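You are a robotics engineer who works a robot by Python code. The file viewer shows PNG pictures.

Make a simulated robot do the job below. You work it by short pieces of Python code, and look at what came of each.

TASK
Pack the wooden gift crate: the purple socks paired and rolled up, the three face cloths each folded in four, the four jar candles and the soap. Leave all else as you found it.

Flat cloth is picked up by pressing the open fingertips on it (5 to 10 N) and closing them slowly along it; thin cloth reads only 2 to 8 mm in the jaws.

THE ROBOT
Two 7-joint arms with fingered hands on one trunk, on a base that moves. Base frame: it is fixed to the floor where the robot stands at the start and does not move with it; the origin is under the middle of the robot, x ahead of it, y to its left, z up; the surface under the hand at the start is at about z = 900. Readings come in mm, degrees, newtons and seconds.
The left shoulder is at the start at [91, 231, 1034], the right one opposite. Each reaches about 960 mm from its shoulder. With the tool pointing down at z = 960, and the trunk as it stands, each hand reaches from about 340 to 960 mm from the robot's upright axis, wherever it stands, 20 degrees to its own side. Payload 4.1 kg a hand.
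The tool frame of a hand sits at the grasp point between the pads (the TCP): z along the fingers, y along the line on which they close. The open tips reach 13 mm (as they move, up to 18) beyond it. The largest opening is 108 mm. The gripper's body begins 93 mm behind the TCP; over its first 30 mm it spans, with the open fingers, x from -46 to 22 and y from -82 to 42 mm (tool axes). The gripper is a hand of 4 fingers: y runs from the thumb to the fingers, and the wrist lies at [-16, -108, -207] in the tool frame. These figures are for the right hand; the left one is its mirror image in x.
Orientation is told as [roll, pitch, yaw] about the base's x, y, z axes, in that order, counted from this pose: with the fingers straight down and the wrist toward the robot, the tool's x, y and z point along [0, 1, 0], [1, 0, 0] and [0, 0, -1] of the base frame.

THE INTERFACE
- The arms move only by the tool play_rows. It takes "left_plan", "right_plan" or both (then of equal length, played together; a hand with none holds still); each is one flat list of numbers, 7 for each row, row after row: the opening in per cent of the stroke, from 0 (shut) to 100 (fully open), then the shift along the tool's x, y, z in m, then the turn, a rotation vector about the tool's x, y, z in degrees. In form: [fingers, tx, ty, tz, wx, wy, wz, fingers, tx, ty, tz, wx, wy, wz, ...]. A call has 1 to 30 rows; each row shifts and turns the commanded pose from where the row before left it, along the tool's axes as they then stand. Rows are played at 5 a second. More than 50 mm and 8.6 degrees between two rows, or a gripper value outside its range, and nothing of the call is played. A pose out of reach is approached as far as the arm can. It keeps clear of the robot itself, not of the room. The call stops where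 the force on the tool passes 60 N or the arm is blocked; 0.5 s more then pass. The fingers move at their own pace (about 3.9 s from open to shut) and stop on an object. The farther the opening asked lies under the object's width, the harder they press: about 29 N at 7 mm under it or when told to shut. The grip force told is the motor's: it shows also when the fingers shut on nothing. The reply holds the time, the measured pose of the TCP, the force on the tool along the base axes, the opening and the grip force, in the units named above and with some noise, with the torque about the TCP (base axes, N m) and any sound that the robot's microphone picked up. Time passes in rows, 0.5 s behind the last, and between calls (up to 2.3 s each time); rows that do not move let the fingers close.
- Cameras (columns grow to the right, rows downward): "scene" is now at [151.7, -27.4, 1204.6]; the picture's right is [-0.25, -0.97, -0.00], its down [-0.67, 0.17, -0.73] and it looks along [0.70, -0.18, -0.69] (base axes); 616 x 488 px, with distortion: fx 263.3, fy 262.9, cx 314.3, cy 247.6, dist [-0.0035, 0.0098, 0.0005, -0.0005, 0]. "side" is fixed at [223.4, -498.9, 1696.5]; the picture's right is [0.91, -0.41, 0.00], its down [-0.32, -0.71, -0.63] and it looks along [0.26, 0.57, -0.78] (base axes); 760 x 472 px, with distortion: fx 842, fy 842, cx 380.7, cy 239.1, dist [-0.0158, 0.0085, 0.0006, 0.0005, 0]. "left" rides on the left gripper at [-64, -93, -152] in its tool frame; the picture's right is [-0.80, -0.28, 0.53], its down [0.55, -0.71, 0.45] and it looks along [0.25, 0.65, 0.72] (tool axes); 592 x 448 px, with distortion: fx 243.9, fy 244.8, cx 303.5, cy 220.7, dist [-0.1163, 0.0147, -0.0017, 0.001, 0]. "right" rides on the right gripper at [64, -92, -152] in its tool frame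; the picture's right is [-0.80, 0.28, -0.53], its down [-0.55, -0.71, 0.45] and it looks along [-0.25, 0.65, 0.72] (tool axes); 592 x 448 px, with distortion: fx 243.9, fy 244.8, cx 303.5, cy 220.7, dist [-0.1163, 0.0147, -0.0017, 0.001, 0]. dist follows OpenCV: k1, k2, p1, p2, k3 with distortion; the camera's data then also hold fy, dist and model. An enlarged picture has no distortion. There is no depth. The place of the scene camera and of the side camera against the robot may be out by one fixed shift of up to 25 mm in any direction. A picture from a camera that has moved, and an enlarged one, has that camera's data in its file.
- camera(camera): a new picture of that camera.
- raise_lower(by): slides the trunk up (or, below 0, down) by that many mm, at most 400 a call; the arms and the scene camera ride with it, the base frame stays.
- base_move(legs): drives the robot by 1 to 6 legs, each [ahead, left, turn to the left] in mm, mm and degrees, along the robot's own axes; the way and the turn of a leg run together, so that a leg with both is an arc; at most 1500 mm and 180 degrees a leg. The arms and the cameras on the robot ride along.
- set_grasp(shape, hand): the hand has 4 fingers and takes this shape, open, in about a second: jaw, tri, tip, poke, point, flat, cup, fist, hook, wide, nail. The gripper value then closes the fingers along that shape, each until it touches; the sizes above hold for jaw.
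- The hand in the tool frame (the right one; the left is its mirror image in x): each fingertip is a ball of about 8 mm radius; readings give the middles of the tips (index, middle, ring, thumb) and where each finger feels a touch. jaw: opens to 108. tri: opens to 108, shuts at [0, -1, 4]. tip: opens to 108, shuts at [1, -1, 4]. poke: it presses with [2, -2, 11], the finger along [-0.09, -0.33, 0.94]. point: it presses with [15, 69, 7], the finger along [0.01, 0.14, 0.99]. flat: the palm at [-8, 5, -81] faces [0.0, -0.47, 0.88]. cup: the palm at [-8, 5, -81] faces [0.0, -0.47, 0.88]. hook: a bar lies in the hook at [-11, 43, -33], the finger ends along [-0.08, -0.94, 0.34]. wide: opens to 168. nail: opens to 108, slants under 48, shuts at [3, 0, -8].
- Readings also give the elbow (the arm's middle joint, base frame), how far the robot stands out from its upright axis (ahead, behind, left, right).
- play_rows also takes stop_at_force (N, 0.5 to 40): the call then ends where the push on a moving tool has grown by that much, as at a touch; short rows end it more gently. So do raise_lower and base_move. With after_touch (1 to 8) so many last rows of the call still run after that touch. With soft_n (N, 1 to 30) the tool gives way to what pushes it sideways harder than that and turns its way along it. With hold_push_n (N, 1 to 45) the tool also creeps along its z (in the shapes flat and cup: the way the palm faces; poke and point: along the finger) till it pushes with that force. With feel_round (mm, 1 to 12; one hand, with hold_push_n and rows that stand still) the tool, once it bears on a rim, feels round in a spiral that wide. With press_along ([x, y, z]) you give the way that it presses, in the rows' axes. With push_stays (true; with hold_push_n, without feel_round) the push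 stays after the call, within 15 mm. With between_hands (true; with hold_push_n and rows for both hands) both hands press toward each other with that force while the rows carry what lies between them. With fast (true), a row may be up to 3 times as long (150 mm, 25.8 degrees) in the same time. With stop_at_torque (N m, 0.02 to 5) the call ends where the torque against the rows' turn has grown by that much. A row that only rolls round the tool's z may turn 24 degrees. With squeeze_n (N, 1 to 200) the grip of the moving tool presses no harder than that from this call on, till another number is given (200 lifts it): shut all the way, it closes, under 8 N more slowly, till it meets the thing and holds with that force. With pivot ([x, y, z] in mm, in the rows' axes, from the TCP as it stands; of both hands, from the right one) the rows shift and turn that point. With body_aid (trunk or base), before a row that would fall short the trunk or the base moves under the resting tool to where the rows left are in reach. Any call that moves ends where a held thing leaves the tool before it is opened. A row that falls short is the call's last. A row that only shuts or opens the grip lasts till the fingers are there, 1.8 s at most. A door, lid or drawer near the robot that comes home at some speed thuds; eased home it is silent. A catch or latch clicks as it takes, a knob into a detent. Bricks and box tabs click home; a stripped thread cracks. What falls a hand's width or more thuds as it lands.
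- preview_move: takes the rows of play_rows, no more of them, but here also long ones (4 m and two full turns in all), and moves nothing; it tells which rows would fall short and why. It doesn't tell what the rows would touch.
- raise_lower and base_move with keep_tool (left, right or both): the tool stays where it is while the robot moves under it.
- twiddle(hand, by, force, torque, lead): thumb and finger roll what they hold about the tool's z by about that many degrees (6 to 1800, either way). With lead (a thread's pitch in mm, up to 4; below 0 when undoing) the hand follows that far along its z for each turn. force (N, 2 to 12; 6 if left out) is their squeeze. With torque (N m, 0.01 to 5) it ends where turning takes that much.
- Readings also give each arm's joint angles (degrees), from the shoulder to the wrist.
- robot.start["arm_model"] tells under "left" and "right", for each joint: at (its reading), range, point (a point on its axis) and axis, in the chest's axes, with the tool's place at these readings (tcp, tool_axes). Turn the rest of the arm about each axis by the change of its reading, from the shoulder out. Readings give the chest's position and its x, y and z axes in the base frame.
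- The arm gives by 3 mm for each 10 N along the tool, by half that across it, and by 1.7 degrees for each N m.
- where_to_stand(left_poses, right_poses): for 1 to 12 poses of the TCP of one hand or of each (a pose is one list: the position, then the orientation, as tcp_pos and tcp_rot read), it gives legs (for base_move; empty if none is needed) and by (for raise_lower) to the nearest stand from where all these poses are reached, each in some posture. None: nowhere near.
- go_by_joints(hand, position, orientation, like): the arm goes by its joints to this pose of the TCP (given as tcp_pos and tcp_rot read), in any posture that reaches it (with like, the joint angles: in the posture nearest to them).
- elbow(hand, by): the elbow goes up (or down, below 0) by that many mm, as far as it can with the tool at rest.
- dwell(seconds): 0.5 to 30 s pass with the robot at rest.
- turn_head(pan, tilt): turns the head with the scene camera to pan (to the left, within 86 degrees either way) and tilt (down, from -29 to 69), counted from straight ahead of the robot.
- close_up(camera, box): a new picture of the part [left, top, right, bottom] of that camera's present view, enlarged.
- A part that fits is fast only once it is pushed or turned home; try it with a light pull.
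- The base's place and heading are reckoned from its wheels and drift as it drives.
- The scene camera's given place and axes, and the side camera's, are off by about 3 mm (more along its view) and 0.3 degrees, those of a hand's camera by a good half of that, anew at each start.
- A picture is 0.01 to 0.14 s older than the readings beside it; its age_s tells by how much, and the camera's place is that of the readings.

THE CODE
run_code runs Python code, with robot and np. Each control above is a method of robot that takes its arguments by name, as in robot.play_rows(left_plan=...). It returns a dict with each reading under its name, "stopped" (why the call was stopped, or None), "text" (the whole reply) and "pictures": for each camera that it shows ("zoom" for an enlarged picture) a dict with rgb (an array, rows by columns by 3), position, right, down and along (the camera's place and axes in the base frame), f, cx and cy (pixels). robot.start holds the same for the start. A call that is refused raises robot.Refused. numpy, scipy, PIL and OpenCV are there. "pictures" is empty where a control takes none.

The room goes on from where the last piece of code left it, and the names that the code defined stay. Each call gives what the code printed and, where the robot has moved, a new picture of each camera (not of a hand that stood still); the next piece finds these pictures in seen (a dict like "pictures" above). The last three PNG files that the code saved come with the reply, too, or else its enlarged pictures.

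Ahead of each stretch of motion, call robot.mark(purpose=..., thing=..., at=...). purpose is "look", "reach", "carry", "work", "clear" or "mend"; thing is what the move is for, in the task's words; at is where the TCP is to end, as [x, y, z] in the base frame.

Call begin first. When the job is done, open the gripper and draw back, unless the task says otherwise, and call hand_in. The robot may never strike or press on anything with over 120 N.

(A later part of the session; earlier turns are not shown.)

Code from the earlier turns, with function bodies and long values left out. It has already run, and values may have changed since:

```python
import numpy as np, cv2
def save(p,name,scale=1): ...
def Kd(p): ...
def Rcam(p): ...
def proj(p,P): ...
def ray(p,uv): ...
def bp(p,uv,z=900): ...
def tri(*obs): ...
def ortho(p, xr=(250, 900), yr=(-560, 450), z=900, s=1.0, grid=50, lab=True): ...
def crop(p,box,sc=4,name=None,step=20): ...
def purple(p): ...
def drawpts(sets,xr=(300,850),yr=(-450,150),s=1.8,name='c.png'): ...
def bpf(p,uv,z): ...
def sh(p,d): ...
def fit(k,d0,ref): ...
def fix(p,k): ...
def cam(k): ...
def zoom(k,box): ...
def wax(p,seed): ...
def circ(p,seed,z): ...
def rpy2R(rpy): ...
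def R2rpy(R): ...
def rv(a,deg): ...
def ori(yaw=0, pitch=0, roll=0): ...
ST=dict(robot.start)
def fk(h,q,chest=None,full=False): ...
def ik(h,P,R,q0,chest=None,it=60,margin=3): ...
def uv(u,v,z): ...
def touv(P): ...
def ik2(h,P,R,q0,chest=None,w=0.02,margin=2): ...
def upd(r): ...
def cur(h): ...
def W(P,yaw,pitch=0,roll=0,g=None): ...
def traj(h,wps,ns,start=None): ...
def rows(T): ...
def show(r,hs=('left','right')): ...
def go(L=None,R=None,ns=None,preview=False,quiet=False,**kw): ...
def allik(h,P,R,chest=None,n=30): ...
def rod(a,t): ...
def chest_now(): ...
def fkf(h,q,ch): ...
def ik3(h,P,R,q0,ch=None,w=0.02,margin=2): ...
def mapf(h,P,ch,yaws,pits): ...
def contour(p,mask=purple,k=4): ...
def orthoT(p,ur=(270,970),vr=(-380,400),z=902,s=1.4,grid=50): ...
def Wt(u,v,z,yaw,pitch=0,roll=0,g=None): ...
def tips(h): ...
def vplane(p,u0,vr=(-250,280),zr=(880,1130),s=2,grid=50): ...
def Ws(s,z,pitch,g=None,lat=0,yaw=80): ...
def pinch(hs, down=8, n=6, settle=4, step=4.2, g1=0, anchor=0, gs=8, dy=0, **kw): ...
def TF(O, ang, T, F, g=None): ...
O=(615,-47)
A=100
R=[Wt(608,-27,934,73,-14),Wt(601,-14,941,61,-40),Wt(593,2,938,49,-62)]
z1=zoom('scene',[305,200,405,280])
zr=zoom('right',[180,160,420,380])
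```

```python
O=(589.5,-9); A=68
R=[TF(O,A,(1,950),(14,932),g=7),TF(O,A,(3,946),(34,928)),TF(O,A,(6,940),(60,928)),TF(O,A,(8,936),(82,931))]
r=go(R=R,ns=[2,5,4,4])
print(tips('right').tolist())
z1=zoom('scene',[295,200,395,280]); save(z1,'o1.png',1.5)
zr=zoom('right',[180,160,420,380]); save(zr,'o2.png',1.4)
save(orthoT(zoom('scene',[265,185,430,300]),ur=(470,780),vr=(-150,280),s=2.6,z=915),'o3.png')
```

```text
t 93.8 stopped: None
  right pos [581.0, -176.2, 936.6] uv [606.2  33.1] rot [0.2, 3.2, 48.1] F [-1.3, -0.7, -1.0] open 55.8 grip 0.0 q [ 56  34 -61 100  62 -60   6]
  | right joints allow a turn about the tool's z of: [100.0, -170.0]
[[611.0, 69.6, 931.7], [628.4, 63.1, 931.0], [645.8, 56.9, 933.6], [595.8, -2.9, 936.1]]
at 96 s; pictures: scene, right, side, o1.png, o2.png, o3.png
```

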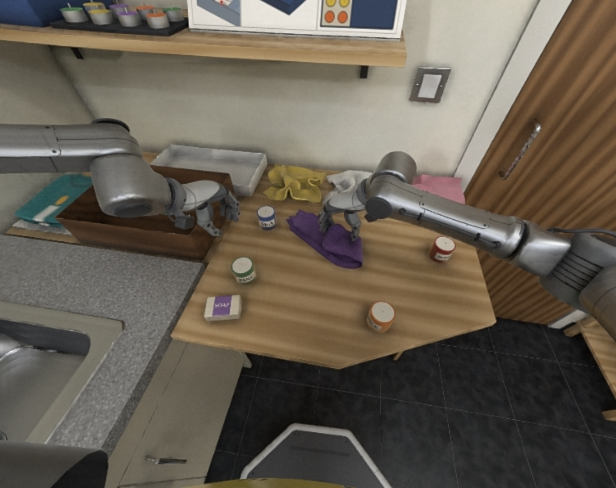

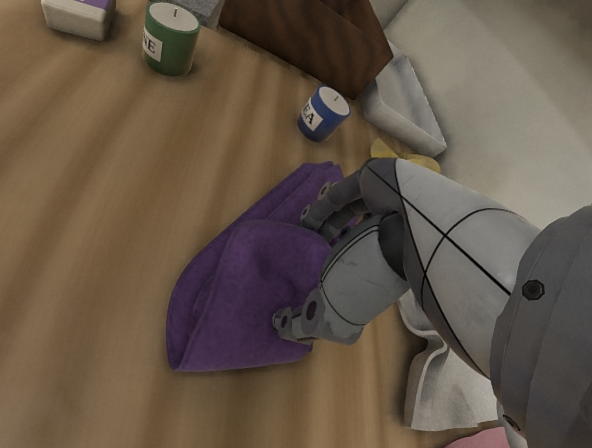

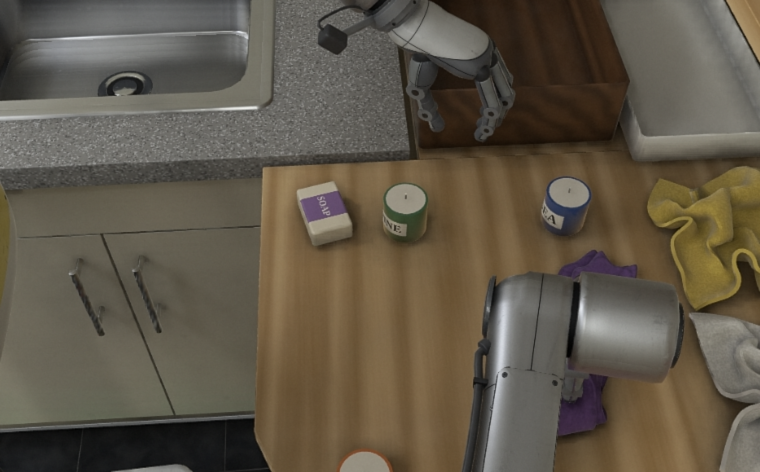

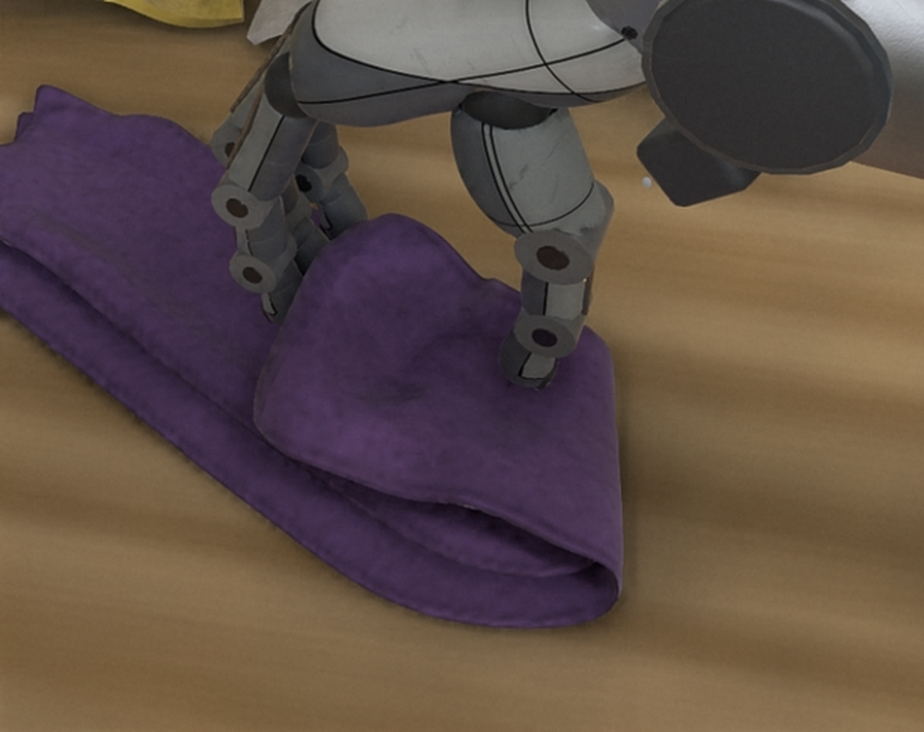

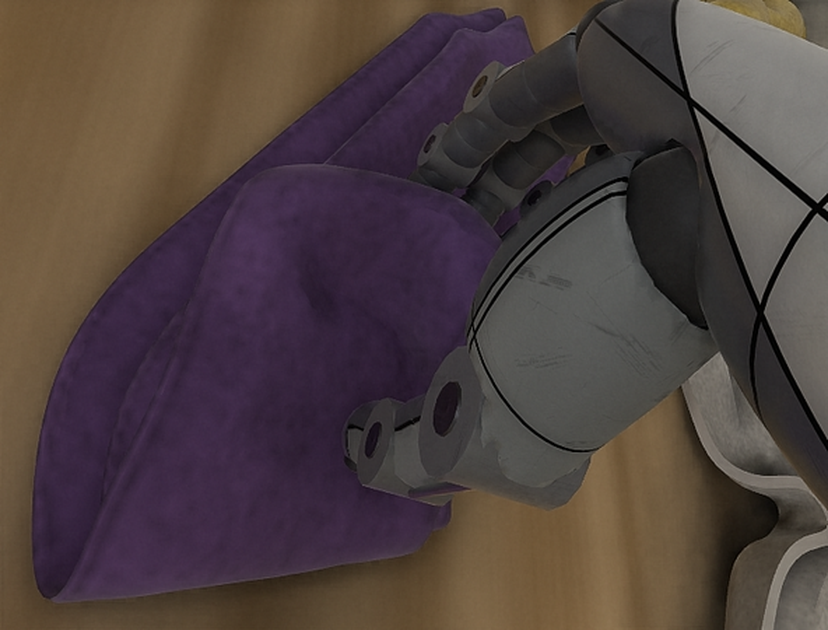

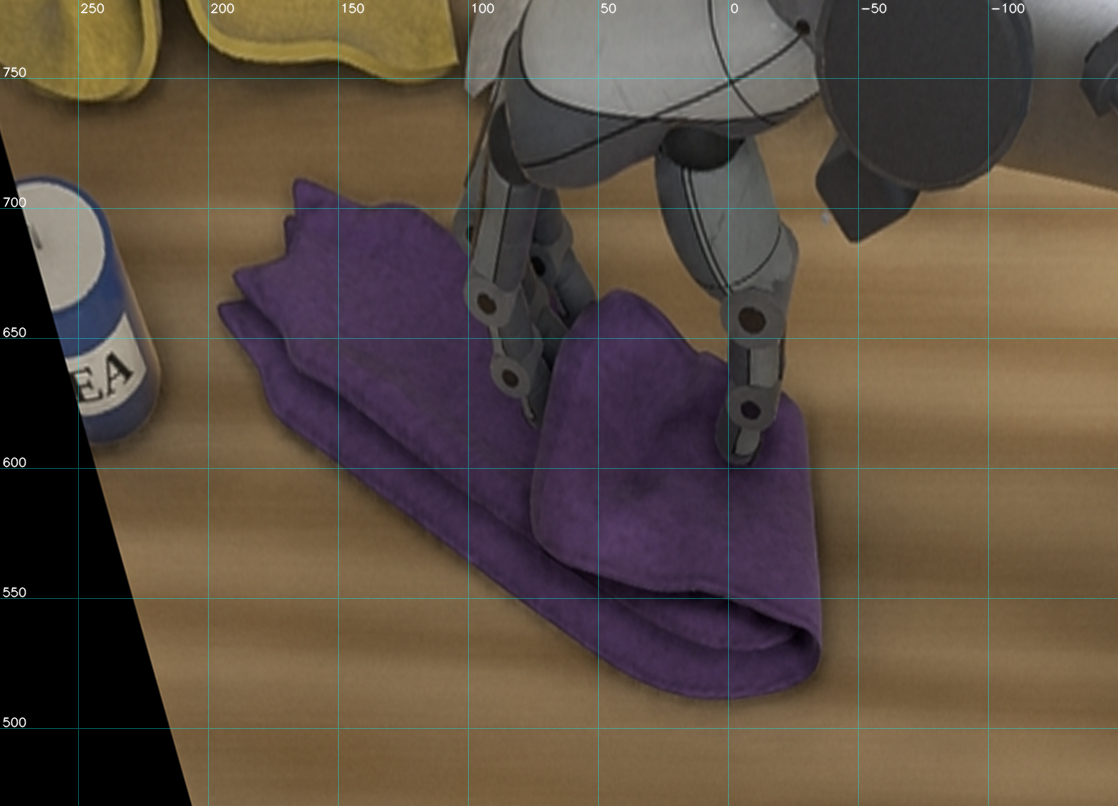

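```python
def T2(a,pa,b,pb):
    X,e=tri((a,pa),(b,pb)); return touv(X).tolist(),e
print('dimple',T2(z1,np.array((400,385))/1.5,zr,np.array((322,295))/1.4))
print('front near corner',T2(z1,np.array((262,430))/1.5,zr,np.array((245,185))/1.4))
print('rear near corner',T2(z1,np.array((615,590))/1.5,zr,np.array((58,598))/1.4))
print('edge kink',T2(z1,np.array((440,503))/1.5,zr,np.array((180,370))/1.4))
zl=zoom('left',[400,30,560,170]); save(zl,'o1.png',1.6)
crop(zl,[0,0,592,448],1.8,'o1.png',step=50)
```

```text
dimple ([579.2, 31.7, 933.1], [1.0, 1.0])
front near corner ([559.3, 66.9, 924.4], [5.0, 5.0])
rear near corner ([532.4, -35.8, 910.7], [0.6, 0.6])
edge kink ([549.3, 14.1, 917.2], [2.9, 2.9])
at 99 s; pictures: o1.png
```

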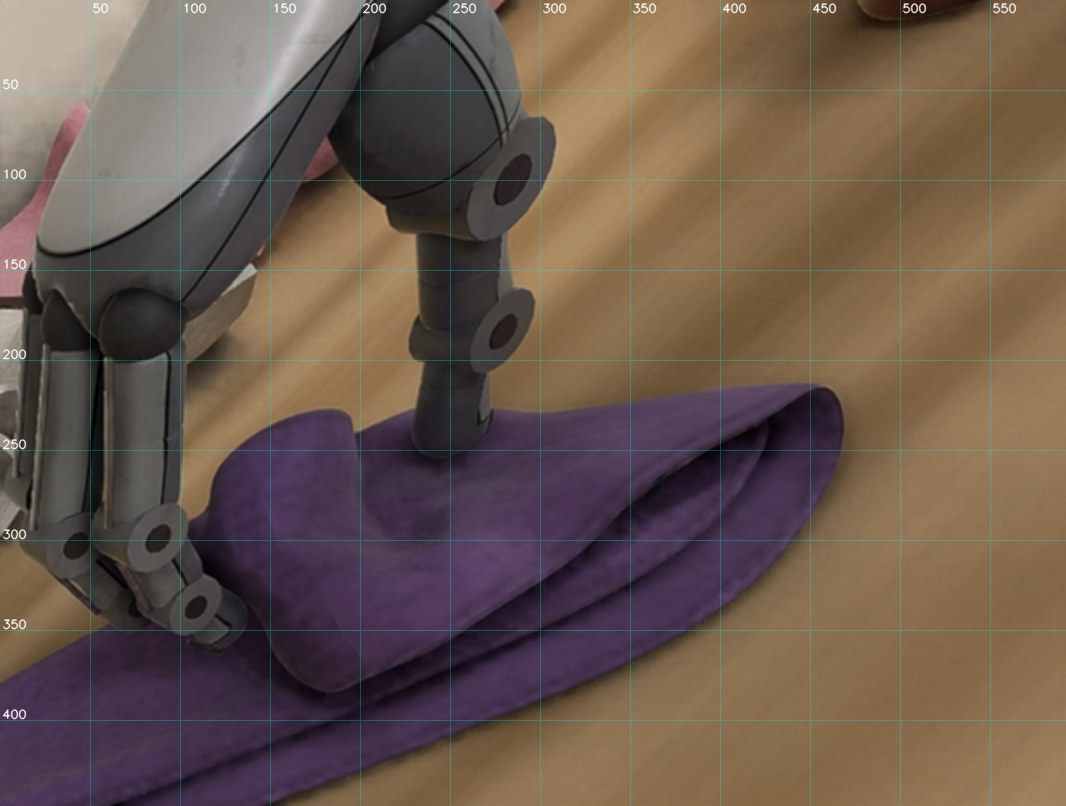

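```python
O=(565,3); A=62
R=[TF(O,A,(8,950),(72,955)),TF(O,A,(-3,944),(46,953)),TF(O,A,(-2,934),(47,941)),TF(O,A,(14,935),(63,942)),TF(O,A,(37,934),(86,937)),TF(O,A,(54,935),(101,926))]
r=go(R=R,ns=[3,3,2,2,3,3])
print(tips('right').tolist())
def views(sb=(295,200,395,280),lb=(380,30,560,180),rb=(160,150,420,380)):
    global z1,zl,zr
    z1=zoom('scene',sb); save(z1,'o1.png',1.4)
    zl=zoom('left',lb); save(zl,'o2.png',1.4)
    zr=zoom('right',rb); save(zr,'o3.png',1.3)
views()
```

```text
t 105.3 stopped: None
  right pos [590.1, -138.2, 933.9] uv [601.8  72. ] rot [0.0, 9.5, 41.7] F [-0.8, 1.3, -2.1] open 31.0 grip 0.1 q [ 59  27 -63  96  57 -68  16]
  | right joints allow a turn about the tool's z of: [160.0, -90.0]
[[604.5, 95.6, 925.8], [621.1, 87.4, 925.5], [637.7, 78.3, 929.4], [592.2, 49.5, 934.4]]
at 105 s; pictures: scene, right, side, o1.png, o2.png, o3.png
```

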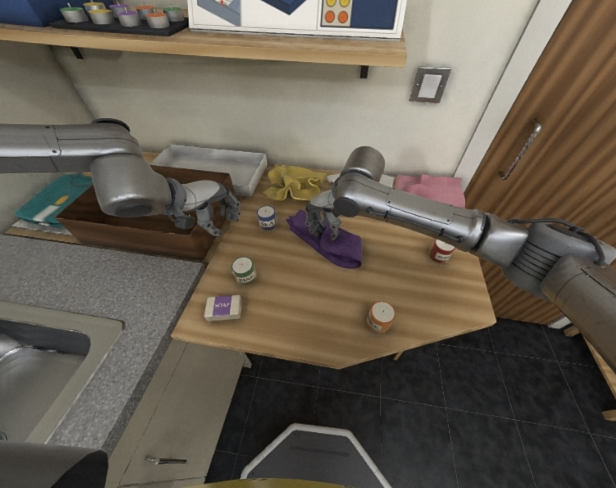

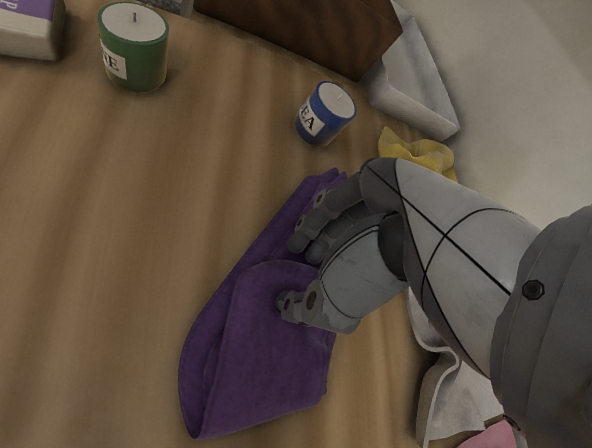

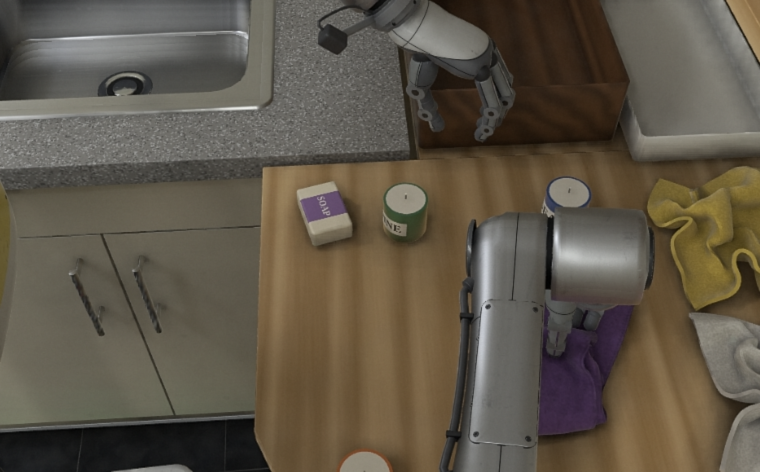

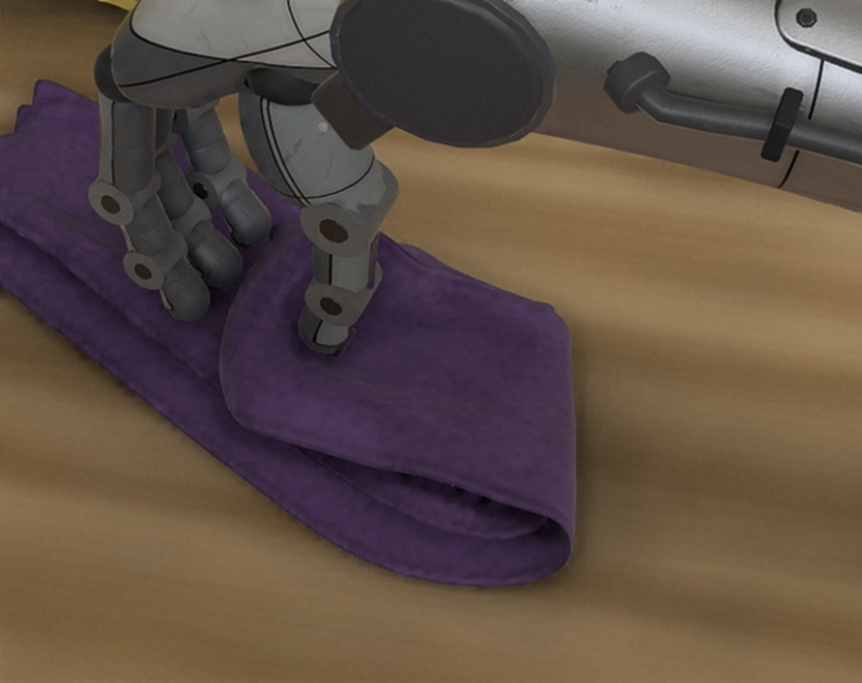

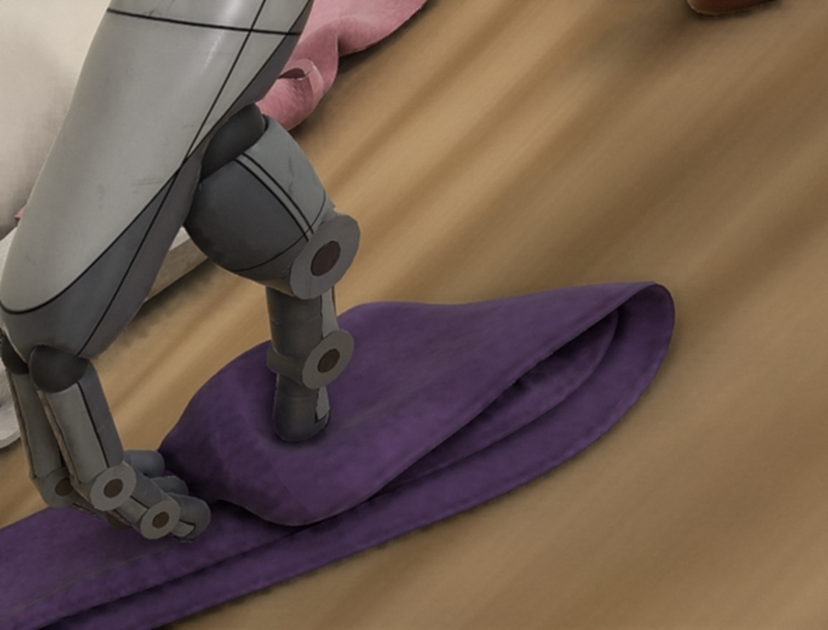

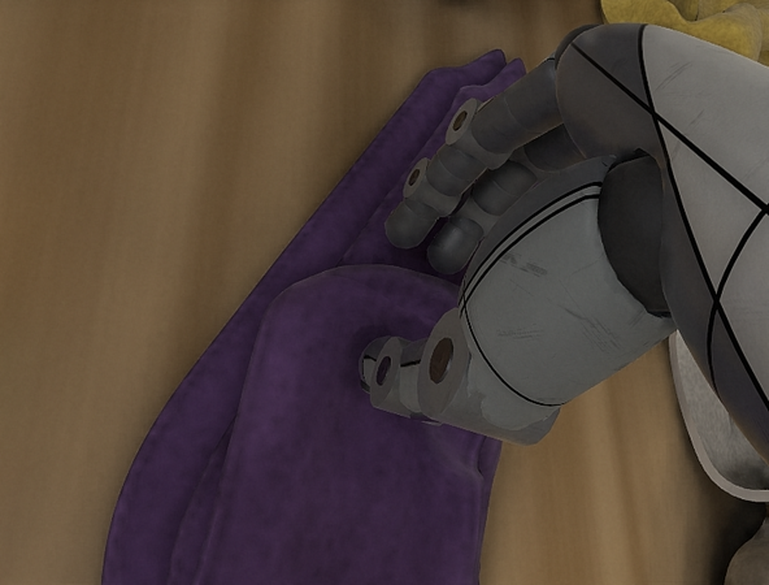

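```python
O=(570,0); A=66
R=[TF(O,A,(46,942),(101,927)),TF(O,A,(18,936),(100,926)),TF(O,A,(15,917),(99,926))]
r=go(R=R,ns=[2,5,3],quiet=True)
print(tips('right').tolist(),ST['right_ft_force'])
R=[TF(O,A,(16,917),(62,926)),TF(O,A,(17,918),(42,926),g=0),TF(O,A,(17,918),(42,926),g=0)]
r=go(R=R,ns=[7,6,1],squeeze_n=11)
print(tips('right').tolist())
views()
```

```text
[[601.5, 94.7, 927.6], [618.3, 85.4, 926.8], [634.2, 79.6, 931.4], [580.1, 12.7, 918.2]] [0.9, 0.9, -0.6]
t 111.2 stopped: None
  right pos [555.6, -174.6, 926.3] uv [581.8  26. ] rot [0.0, -18.9, 46.0] F [1.0, 2.2, 3.0] open 0.0 grip 10.8 q [ 38  39 -55 109  50 -40   4]
  | right joints allow a turn about the tool's z of: [110.0, -280.0]
[[575.5, 35.8, 923.5], [594.5, 30.1, 922.5], [608.9, 16.4, 926.7], [577.0, 15.1, 918.3]]
at 113 s; pictures: scene, right, side, o1.png, o2.png, o3.png
```

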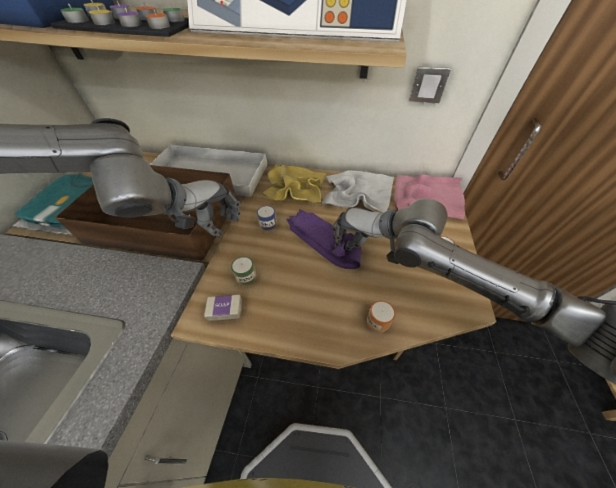

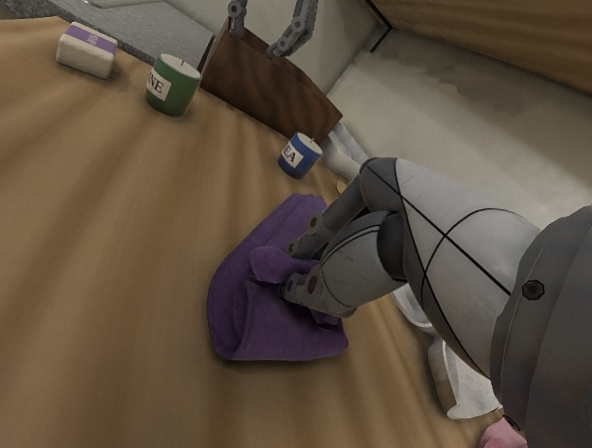

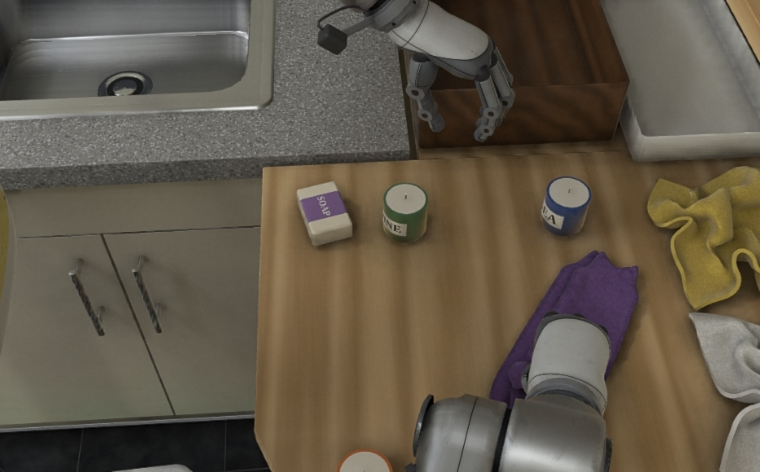

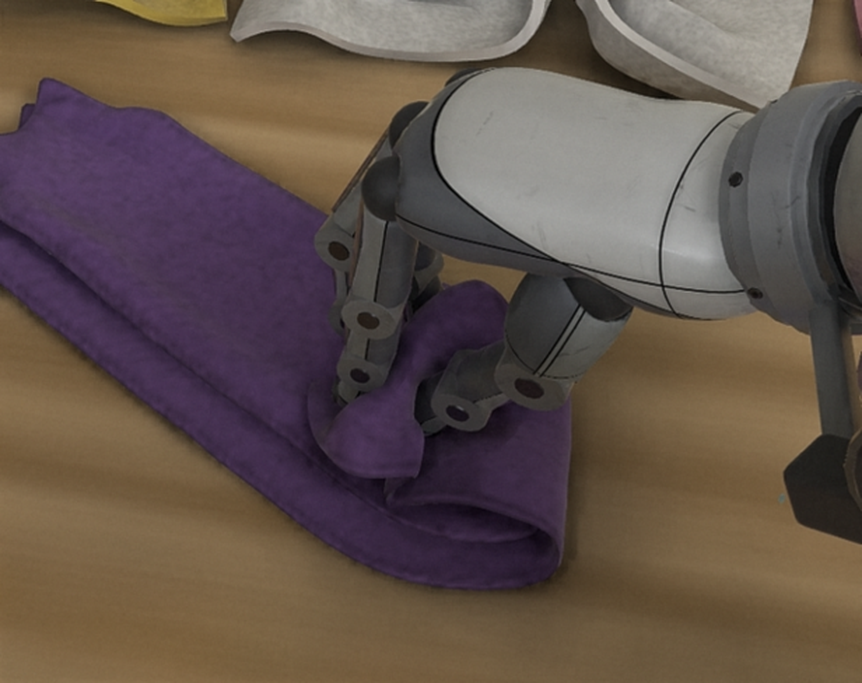

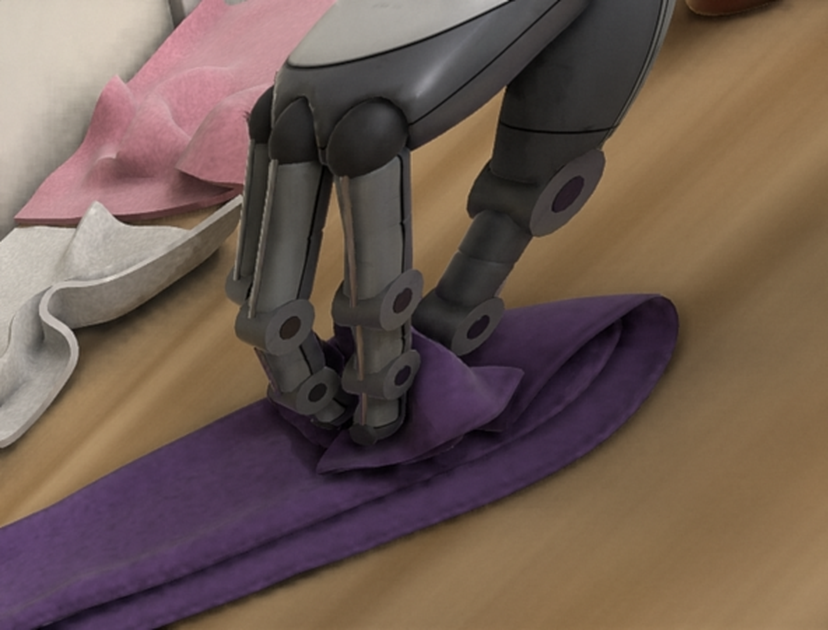

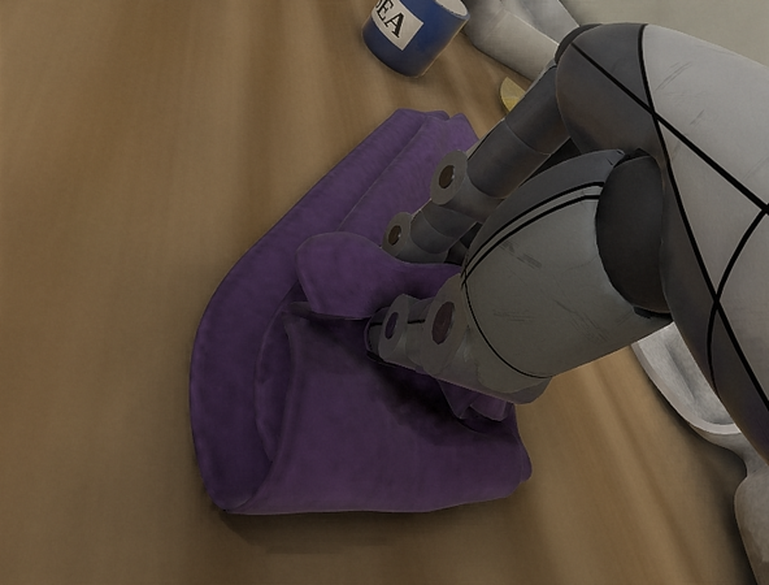

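```python
r=go(R=[Wt(578,16,946,46,19),Wt(566,-22,950,48,19)],ns=[3,4])
print(tips('right').tolist())
views(sb=(300,205,400,285),lb=(410,30,590,180))
```

```text
t 118.2 stopped: None
  right pos [524.5, -214.7, 948.0] uv [566.3 -22.4] rot [0.0, -19.0, 47.8] F [2.2, 4.5, -0.6] open 0.0 grip 11.3 q [ 38  48 -53 116  58 -38   1]
  | right joints allow a turn about the tool's z of: [120.0, -270.0]
[[559.0, -13.8, 944.9], [578.8, -19.4, 943.5], [592.5, -31.8, 948.9], [562.9, -33.5, 938.1]]
at 118 s; pictures: scene, right, side, o1.png, o2.png, o3.png
```

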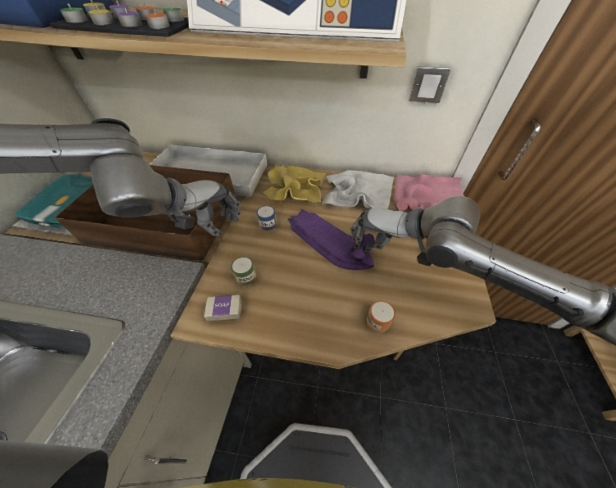

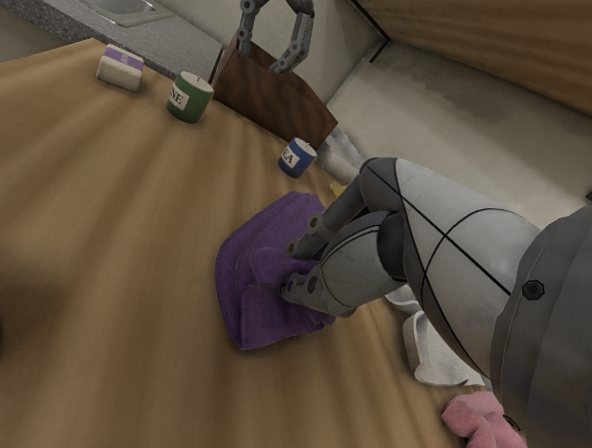

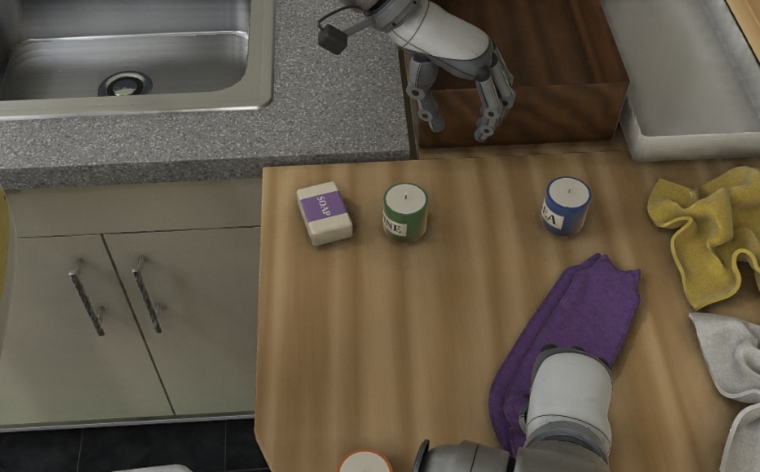

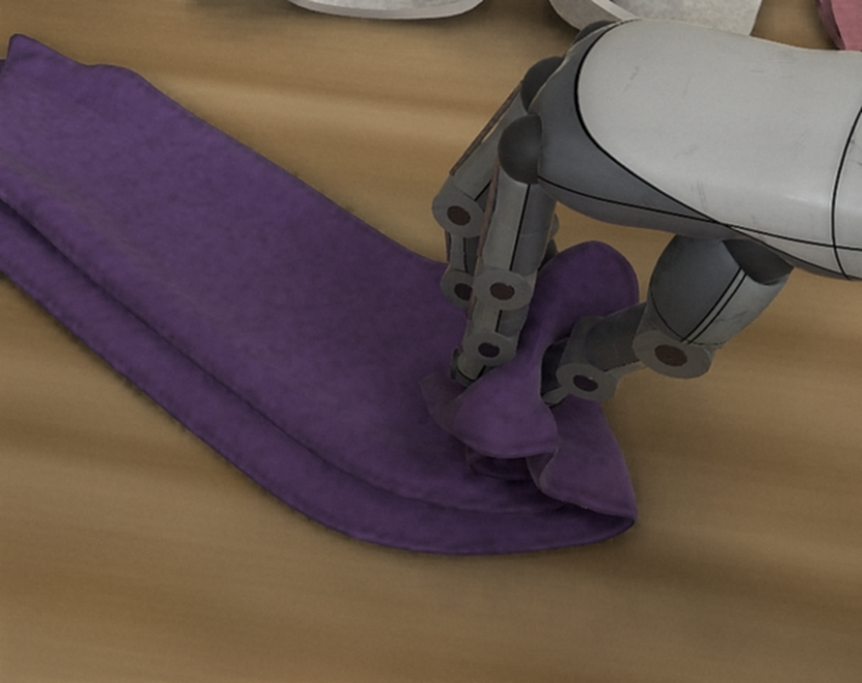

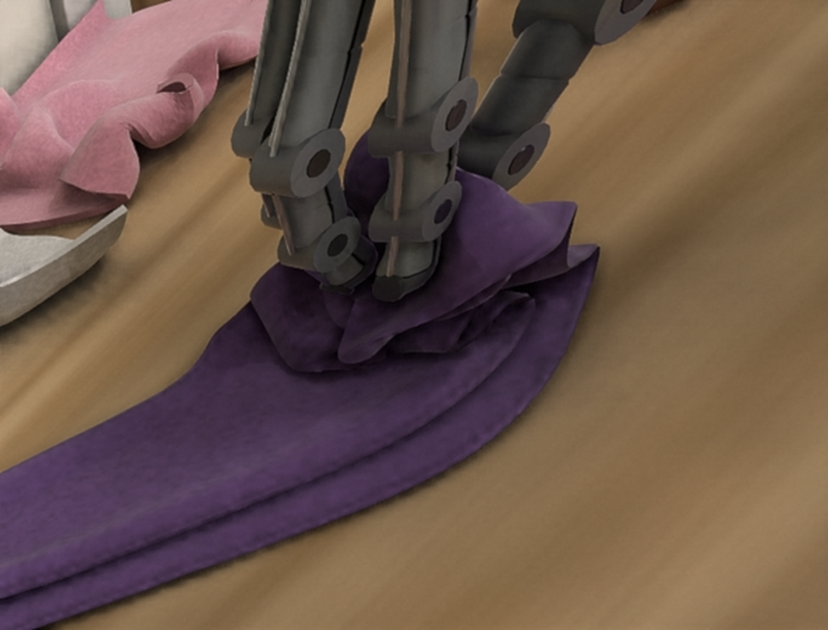

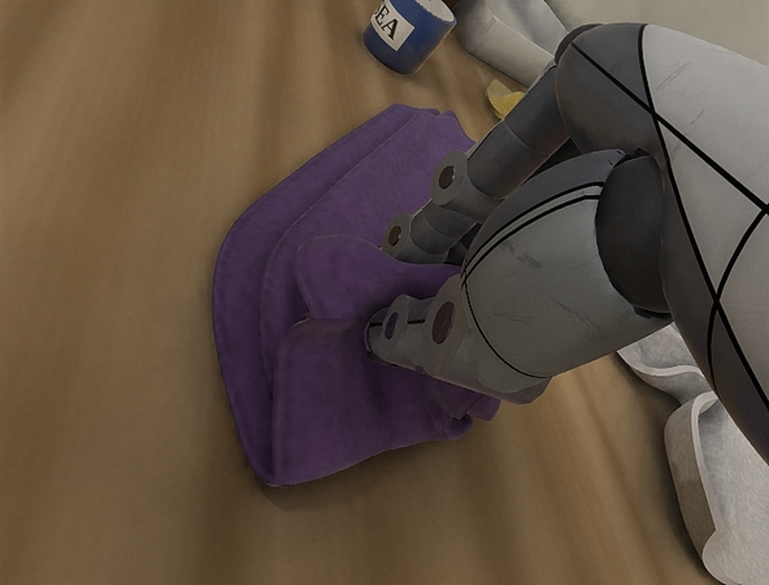

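```python
R=[Wt(552,-80,944,52,14),Wt(548,-98,940,54,-8),Wt(550,-92,941,53,-36),Wt(553,-82,938,52,-63)]
r=go(R=R,ns=[4,4,5,5])
print(tips('right').tolist())
views(sb=(325,215,425,295),lb=(432,30,592,180))
```

```text
t 122.6 stopped: None
  right pos [491.5, -265.8, 938.4] uv [552.8 -81.7] rot [0.1, 62.9, 52.0] F [-1.8, 2.2, -3.1] open 0.0 grip 10.7 q [  74   24  -83   84   81 -102    6]
  | right joints allow a turn about the tool's z of: [130.0, -60.0]
[[542.1, -81.5, 935.7], [561.5, -87.9, 931.1], [579.5, -89.3, 937.4], [549.1, -93.4, 950.4]]
at 123 s; pictures: scene, right, side, o1.png, o2.png, o3.png
```

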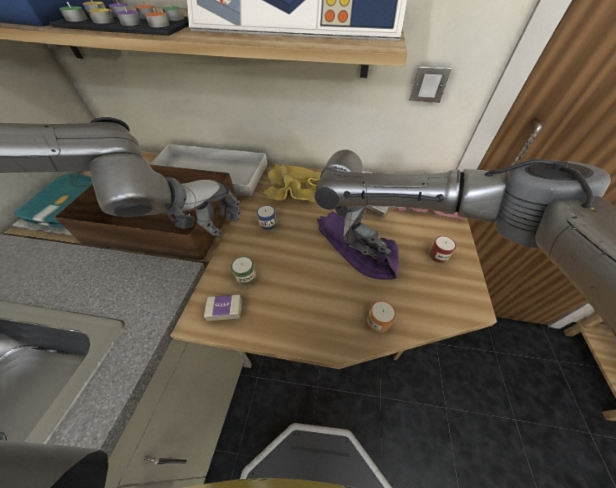

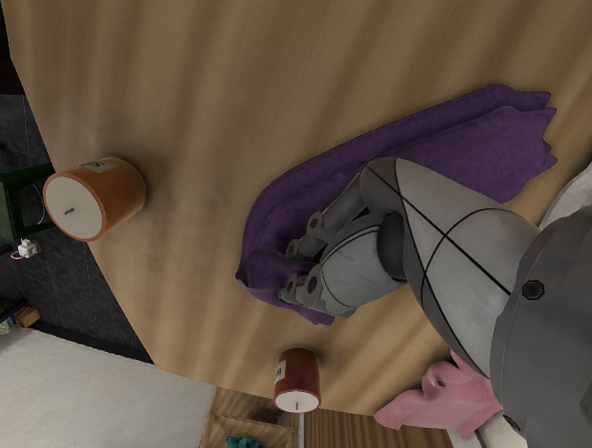

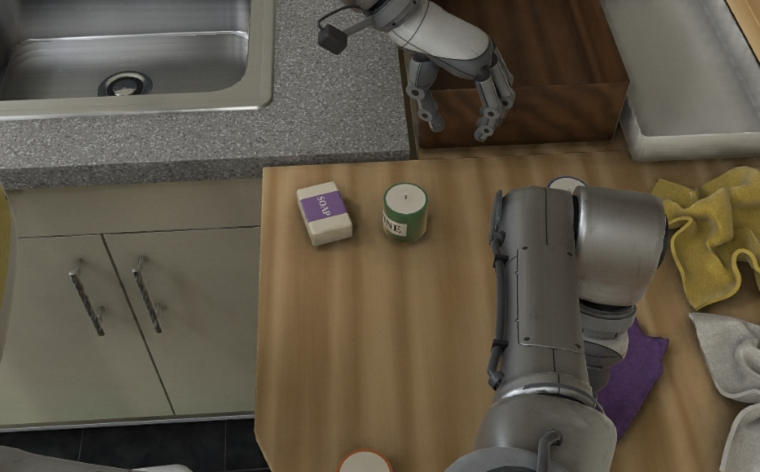

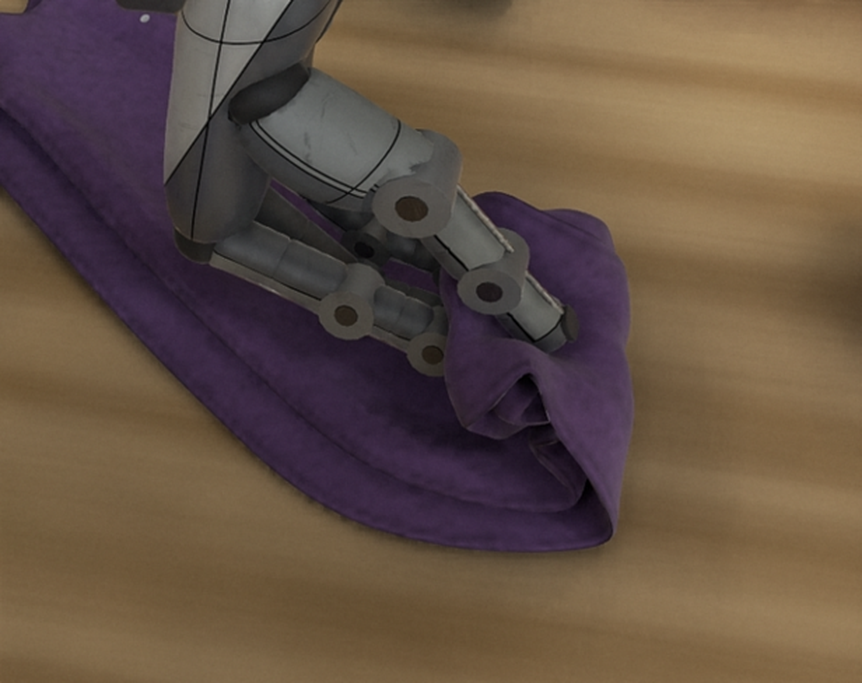

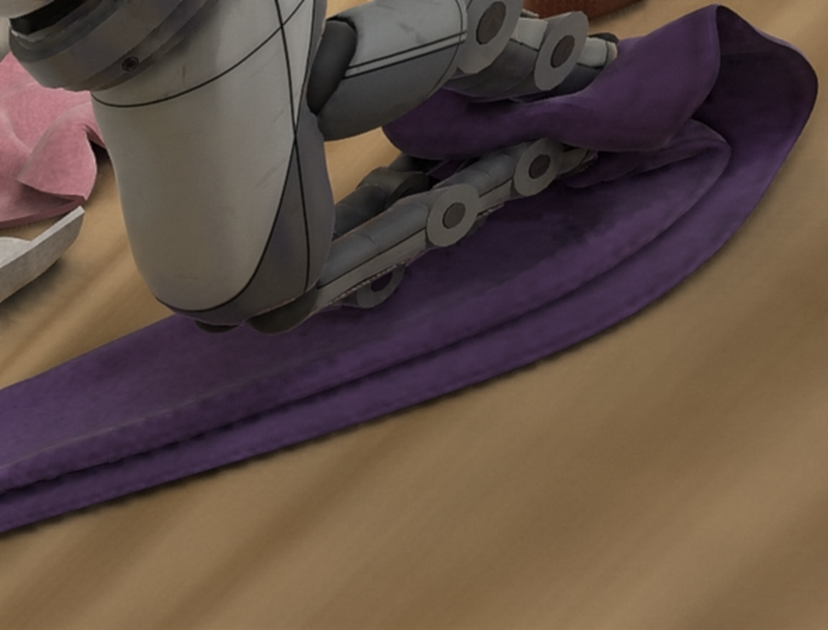

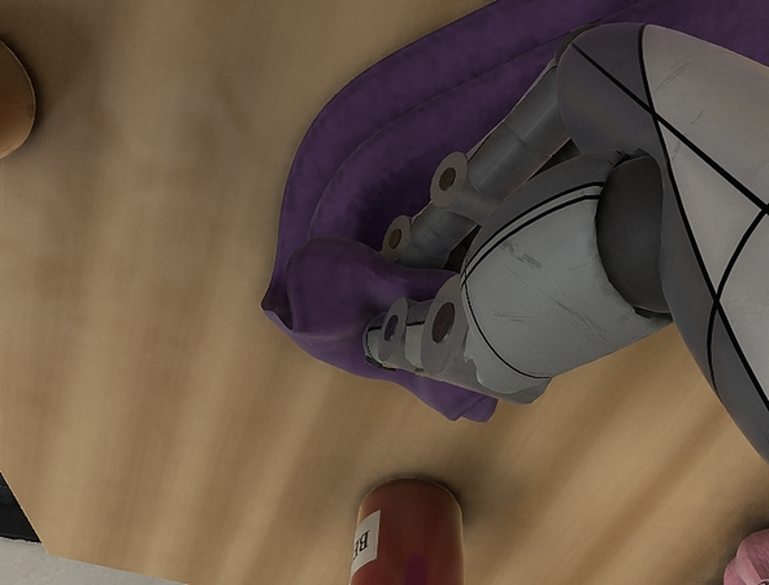

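```python
O=(549,-93); A=72
R=[TF(O,A,(1,949),(14,931),g=7),TF(O,A,(2,943),(32,927)),TF(O,A,(3,936),(52,926)),TF(O,A,(4,932),(66,928))]
r=go(R=R,ns=[2,5,4,3])
print(tips('right').tolist())
views(sb=(325,215,425,295),lb=(432,30,592,180))
save(orthoT(zoom('scene',[290,195,440,305]),ur=(450,740),vr=(-180,170),s=3,z=915),'o3.png')
```

```text
t 125.9 stopped: None
  right pos [505.5, -247.5, 933.1] uv [559.7 -59.7] rot [-0.1, 2.7, 52.3] F [0.5, 1.0, -1.0] open 43.6 grip 0.1 q [ 51  50 -63 114  66 -55   1]
  | right joints allow a turn about the tool's z of: [100.0, -180.0]
[[560.8, -28.8, 928.1], [578.6, -33.5, 928.4], [595.7, -38.2, 931.7], [552.8, -90.0, 931.9]]
at 126 s; pictures: scene, right, side, o1.png, o2.png, o3.png
```

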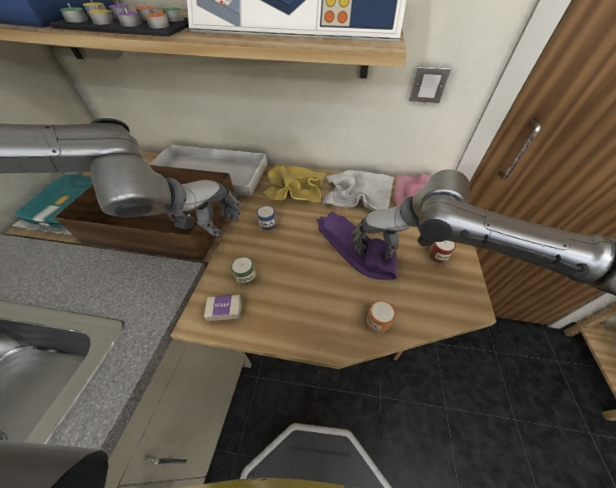

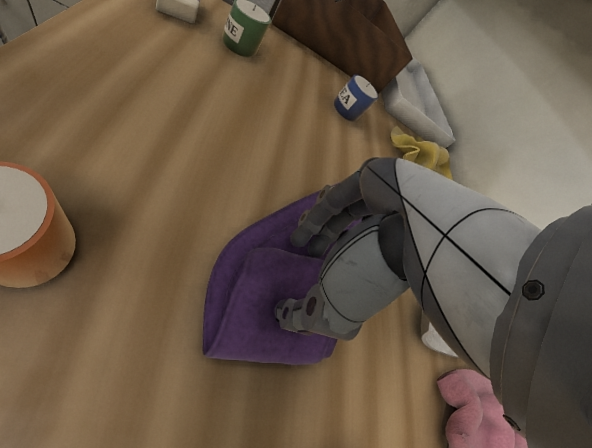

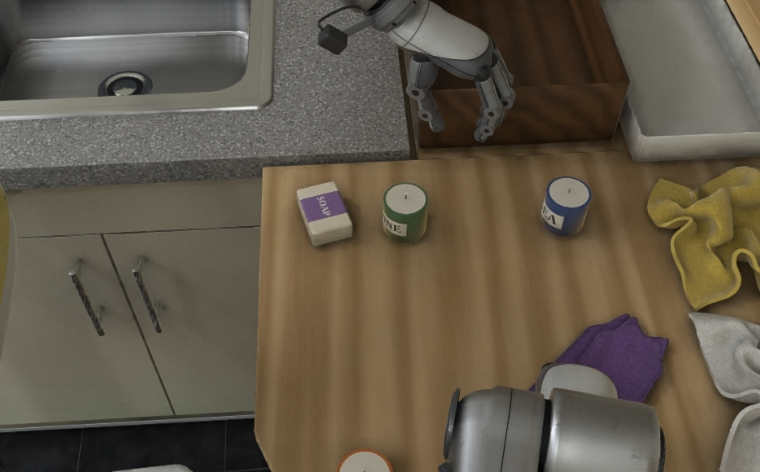

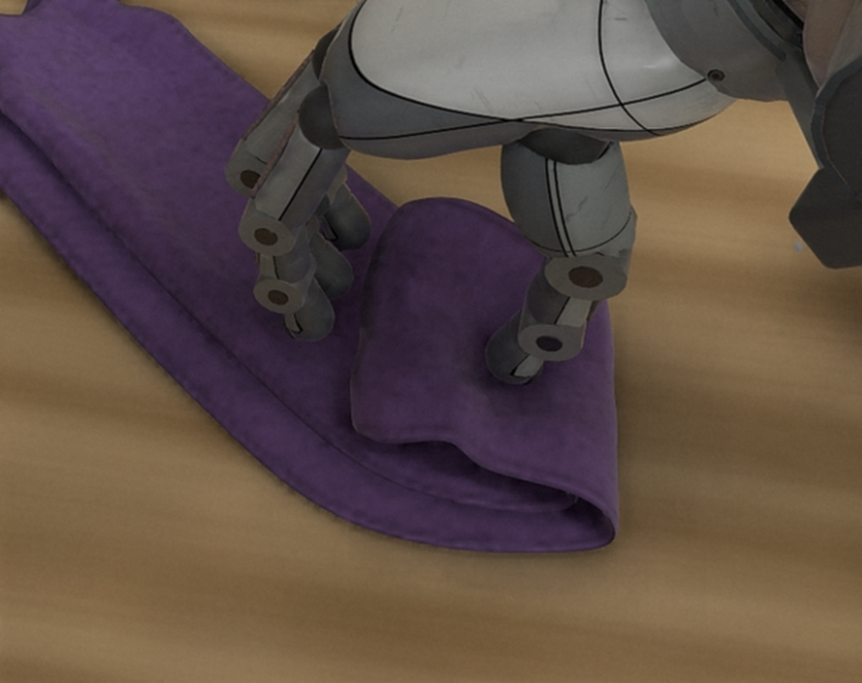

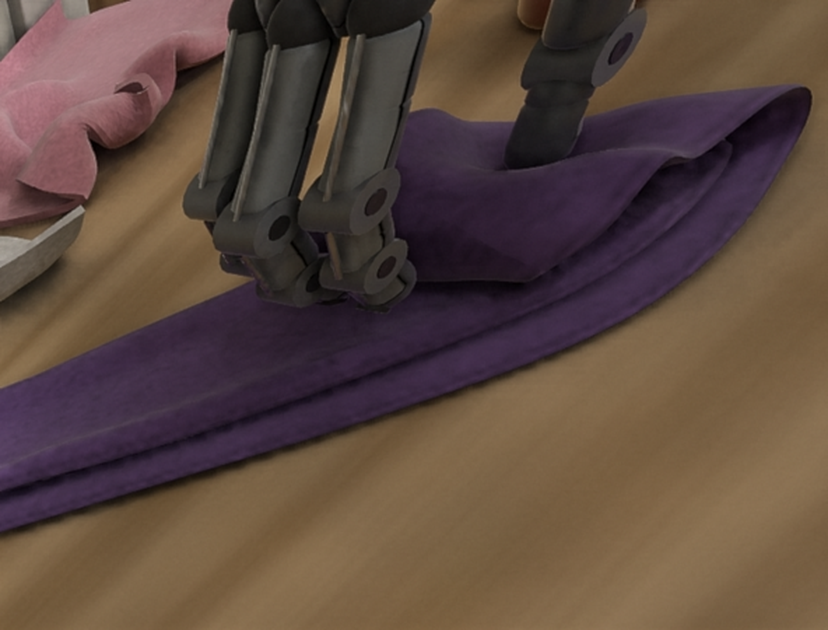

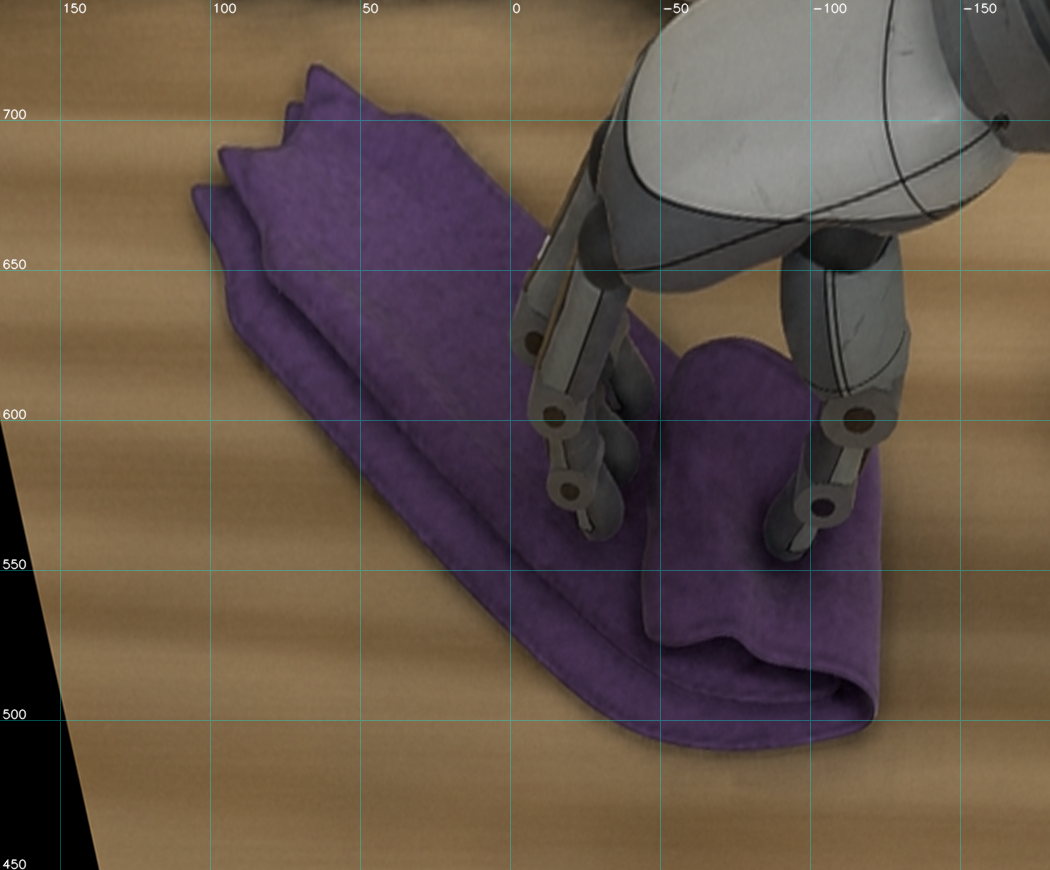

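```python
O=(551,-122); A=88
R=[TF(O,82,(24,944),(82,946)),TF(O,A,(-11,930),(47,945)),TF(O,A,(-11,910),(46,923))]
r=go(R=R,ns=[3,4,3],quiet=True)
print(tips('right').tolist(),ST['right_ft_force'])
R=[TF(O,A,(8,912),(46,923)),TF(O,A,(21,920),(45,923),g=0),TF(O,A,(21,921),(45,923),g=0)]
r=go(R=R,ns=[4,5,2],squeeze_n=11)
print(tips('right').tolist())
views(sb=(325,215,425,295),lb=(432,30,592,180))
```

```text
[[544.5, -75.4, 923.7], [562.0, -77.4, 924.3], [580.7, -77.6, 927.3], [552.7, -132.9, 910.6]] [-0.1, 2.7, 1.2]
t 131.3 stopped: None
  right pos [488.9, -273.3, 925.0] uv [552.9 -89.6] rot [-0.3, -5.8, 67.8] F [0.7, 2.1, -1.1] open 18.2 grip 11.2 q [ 49  54 -59 110  89 -49 -32]
  | right joints allow a turn about the tool's z of: [170.0, -170.0]
[[545.8, -74.2, 923.7], [563.1, -74.4, 923.3], [581.4, -78.1, 925.8], [550.8, -100.9, 921.9]]
at 131 s; pictures: scene, right, side, o1.png, o2.png, o3.png
```

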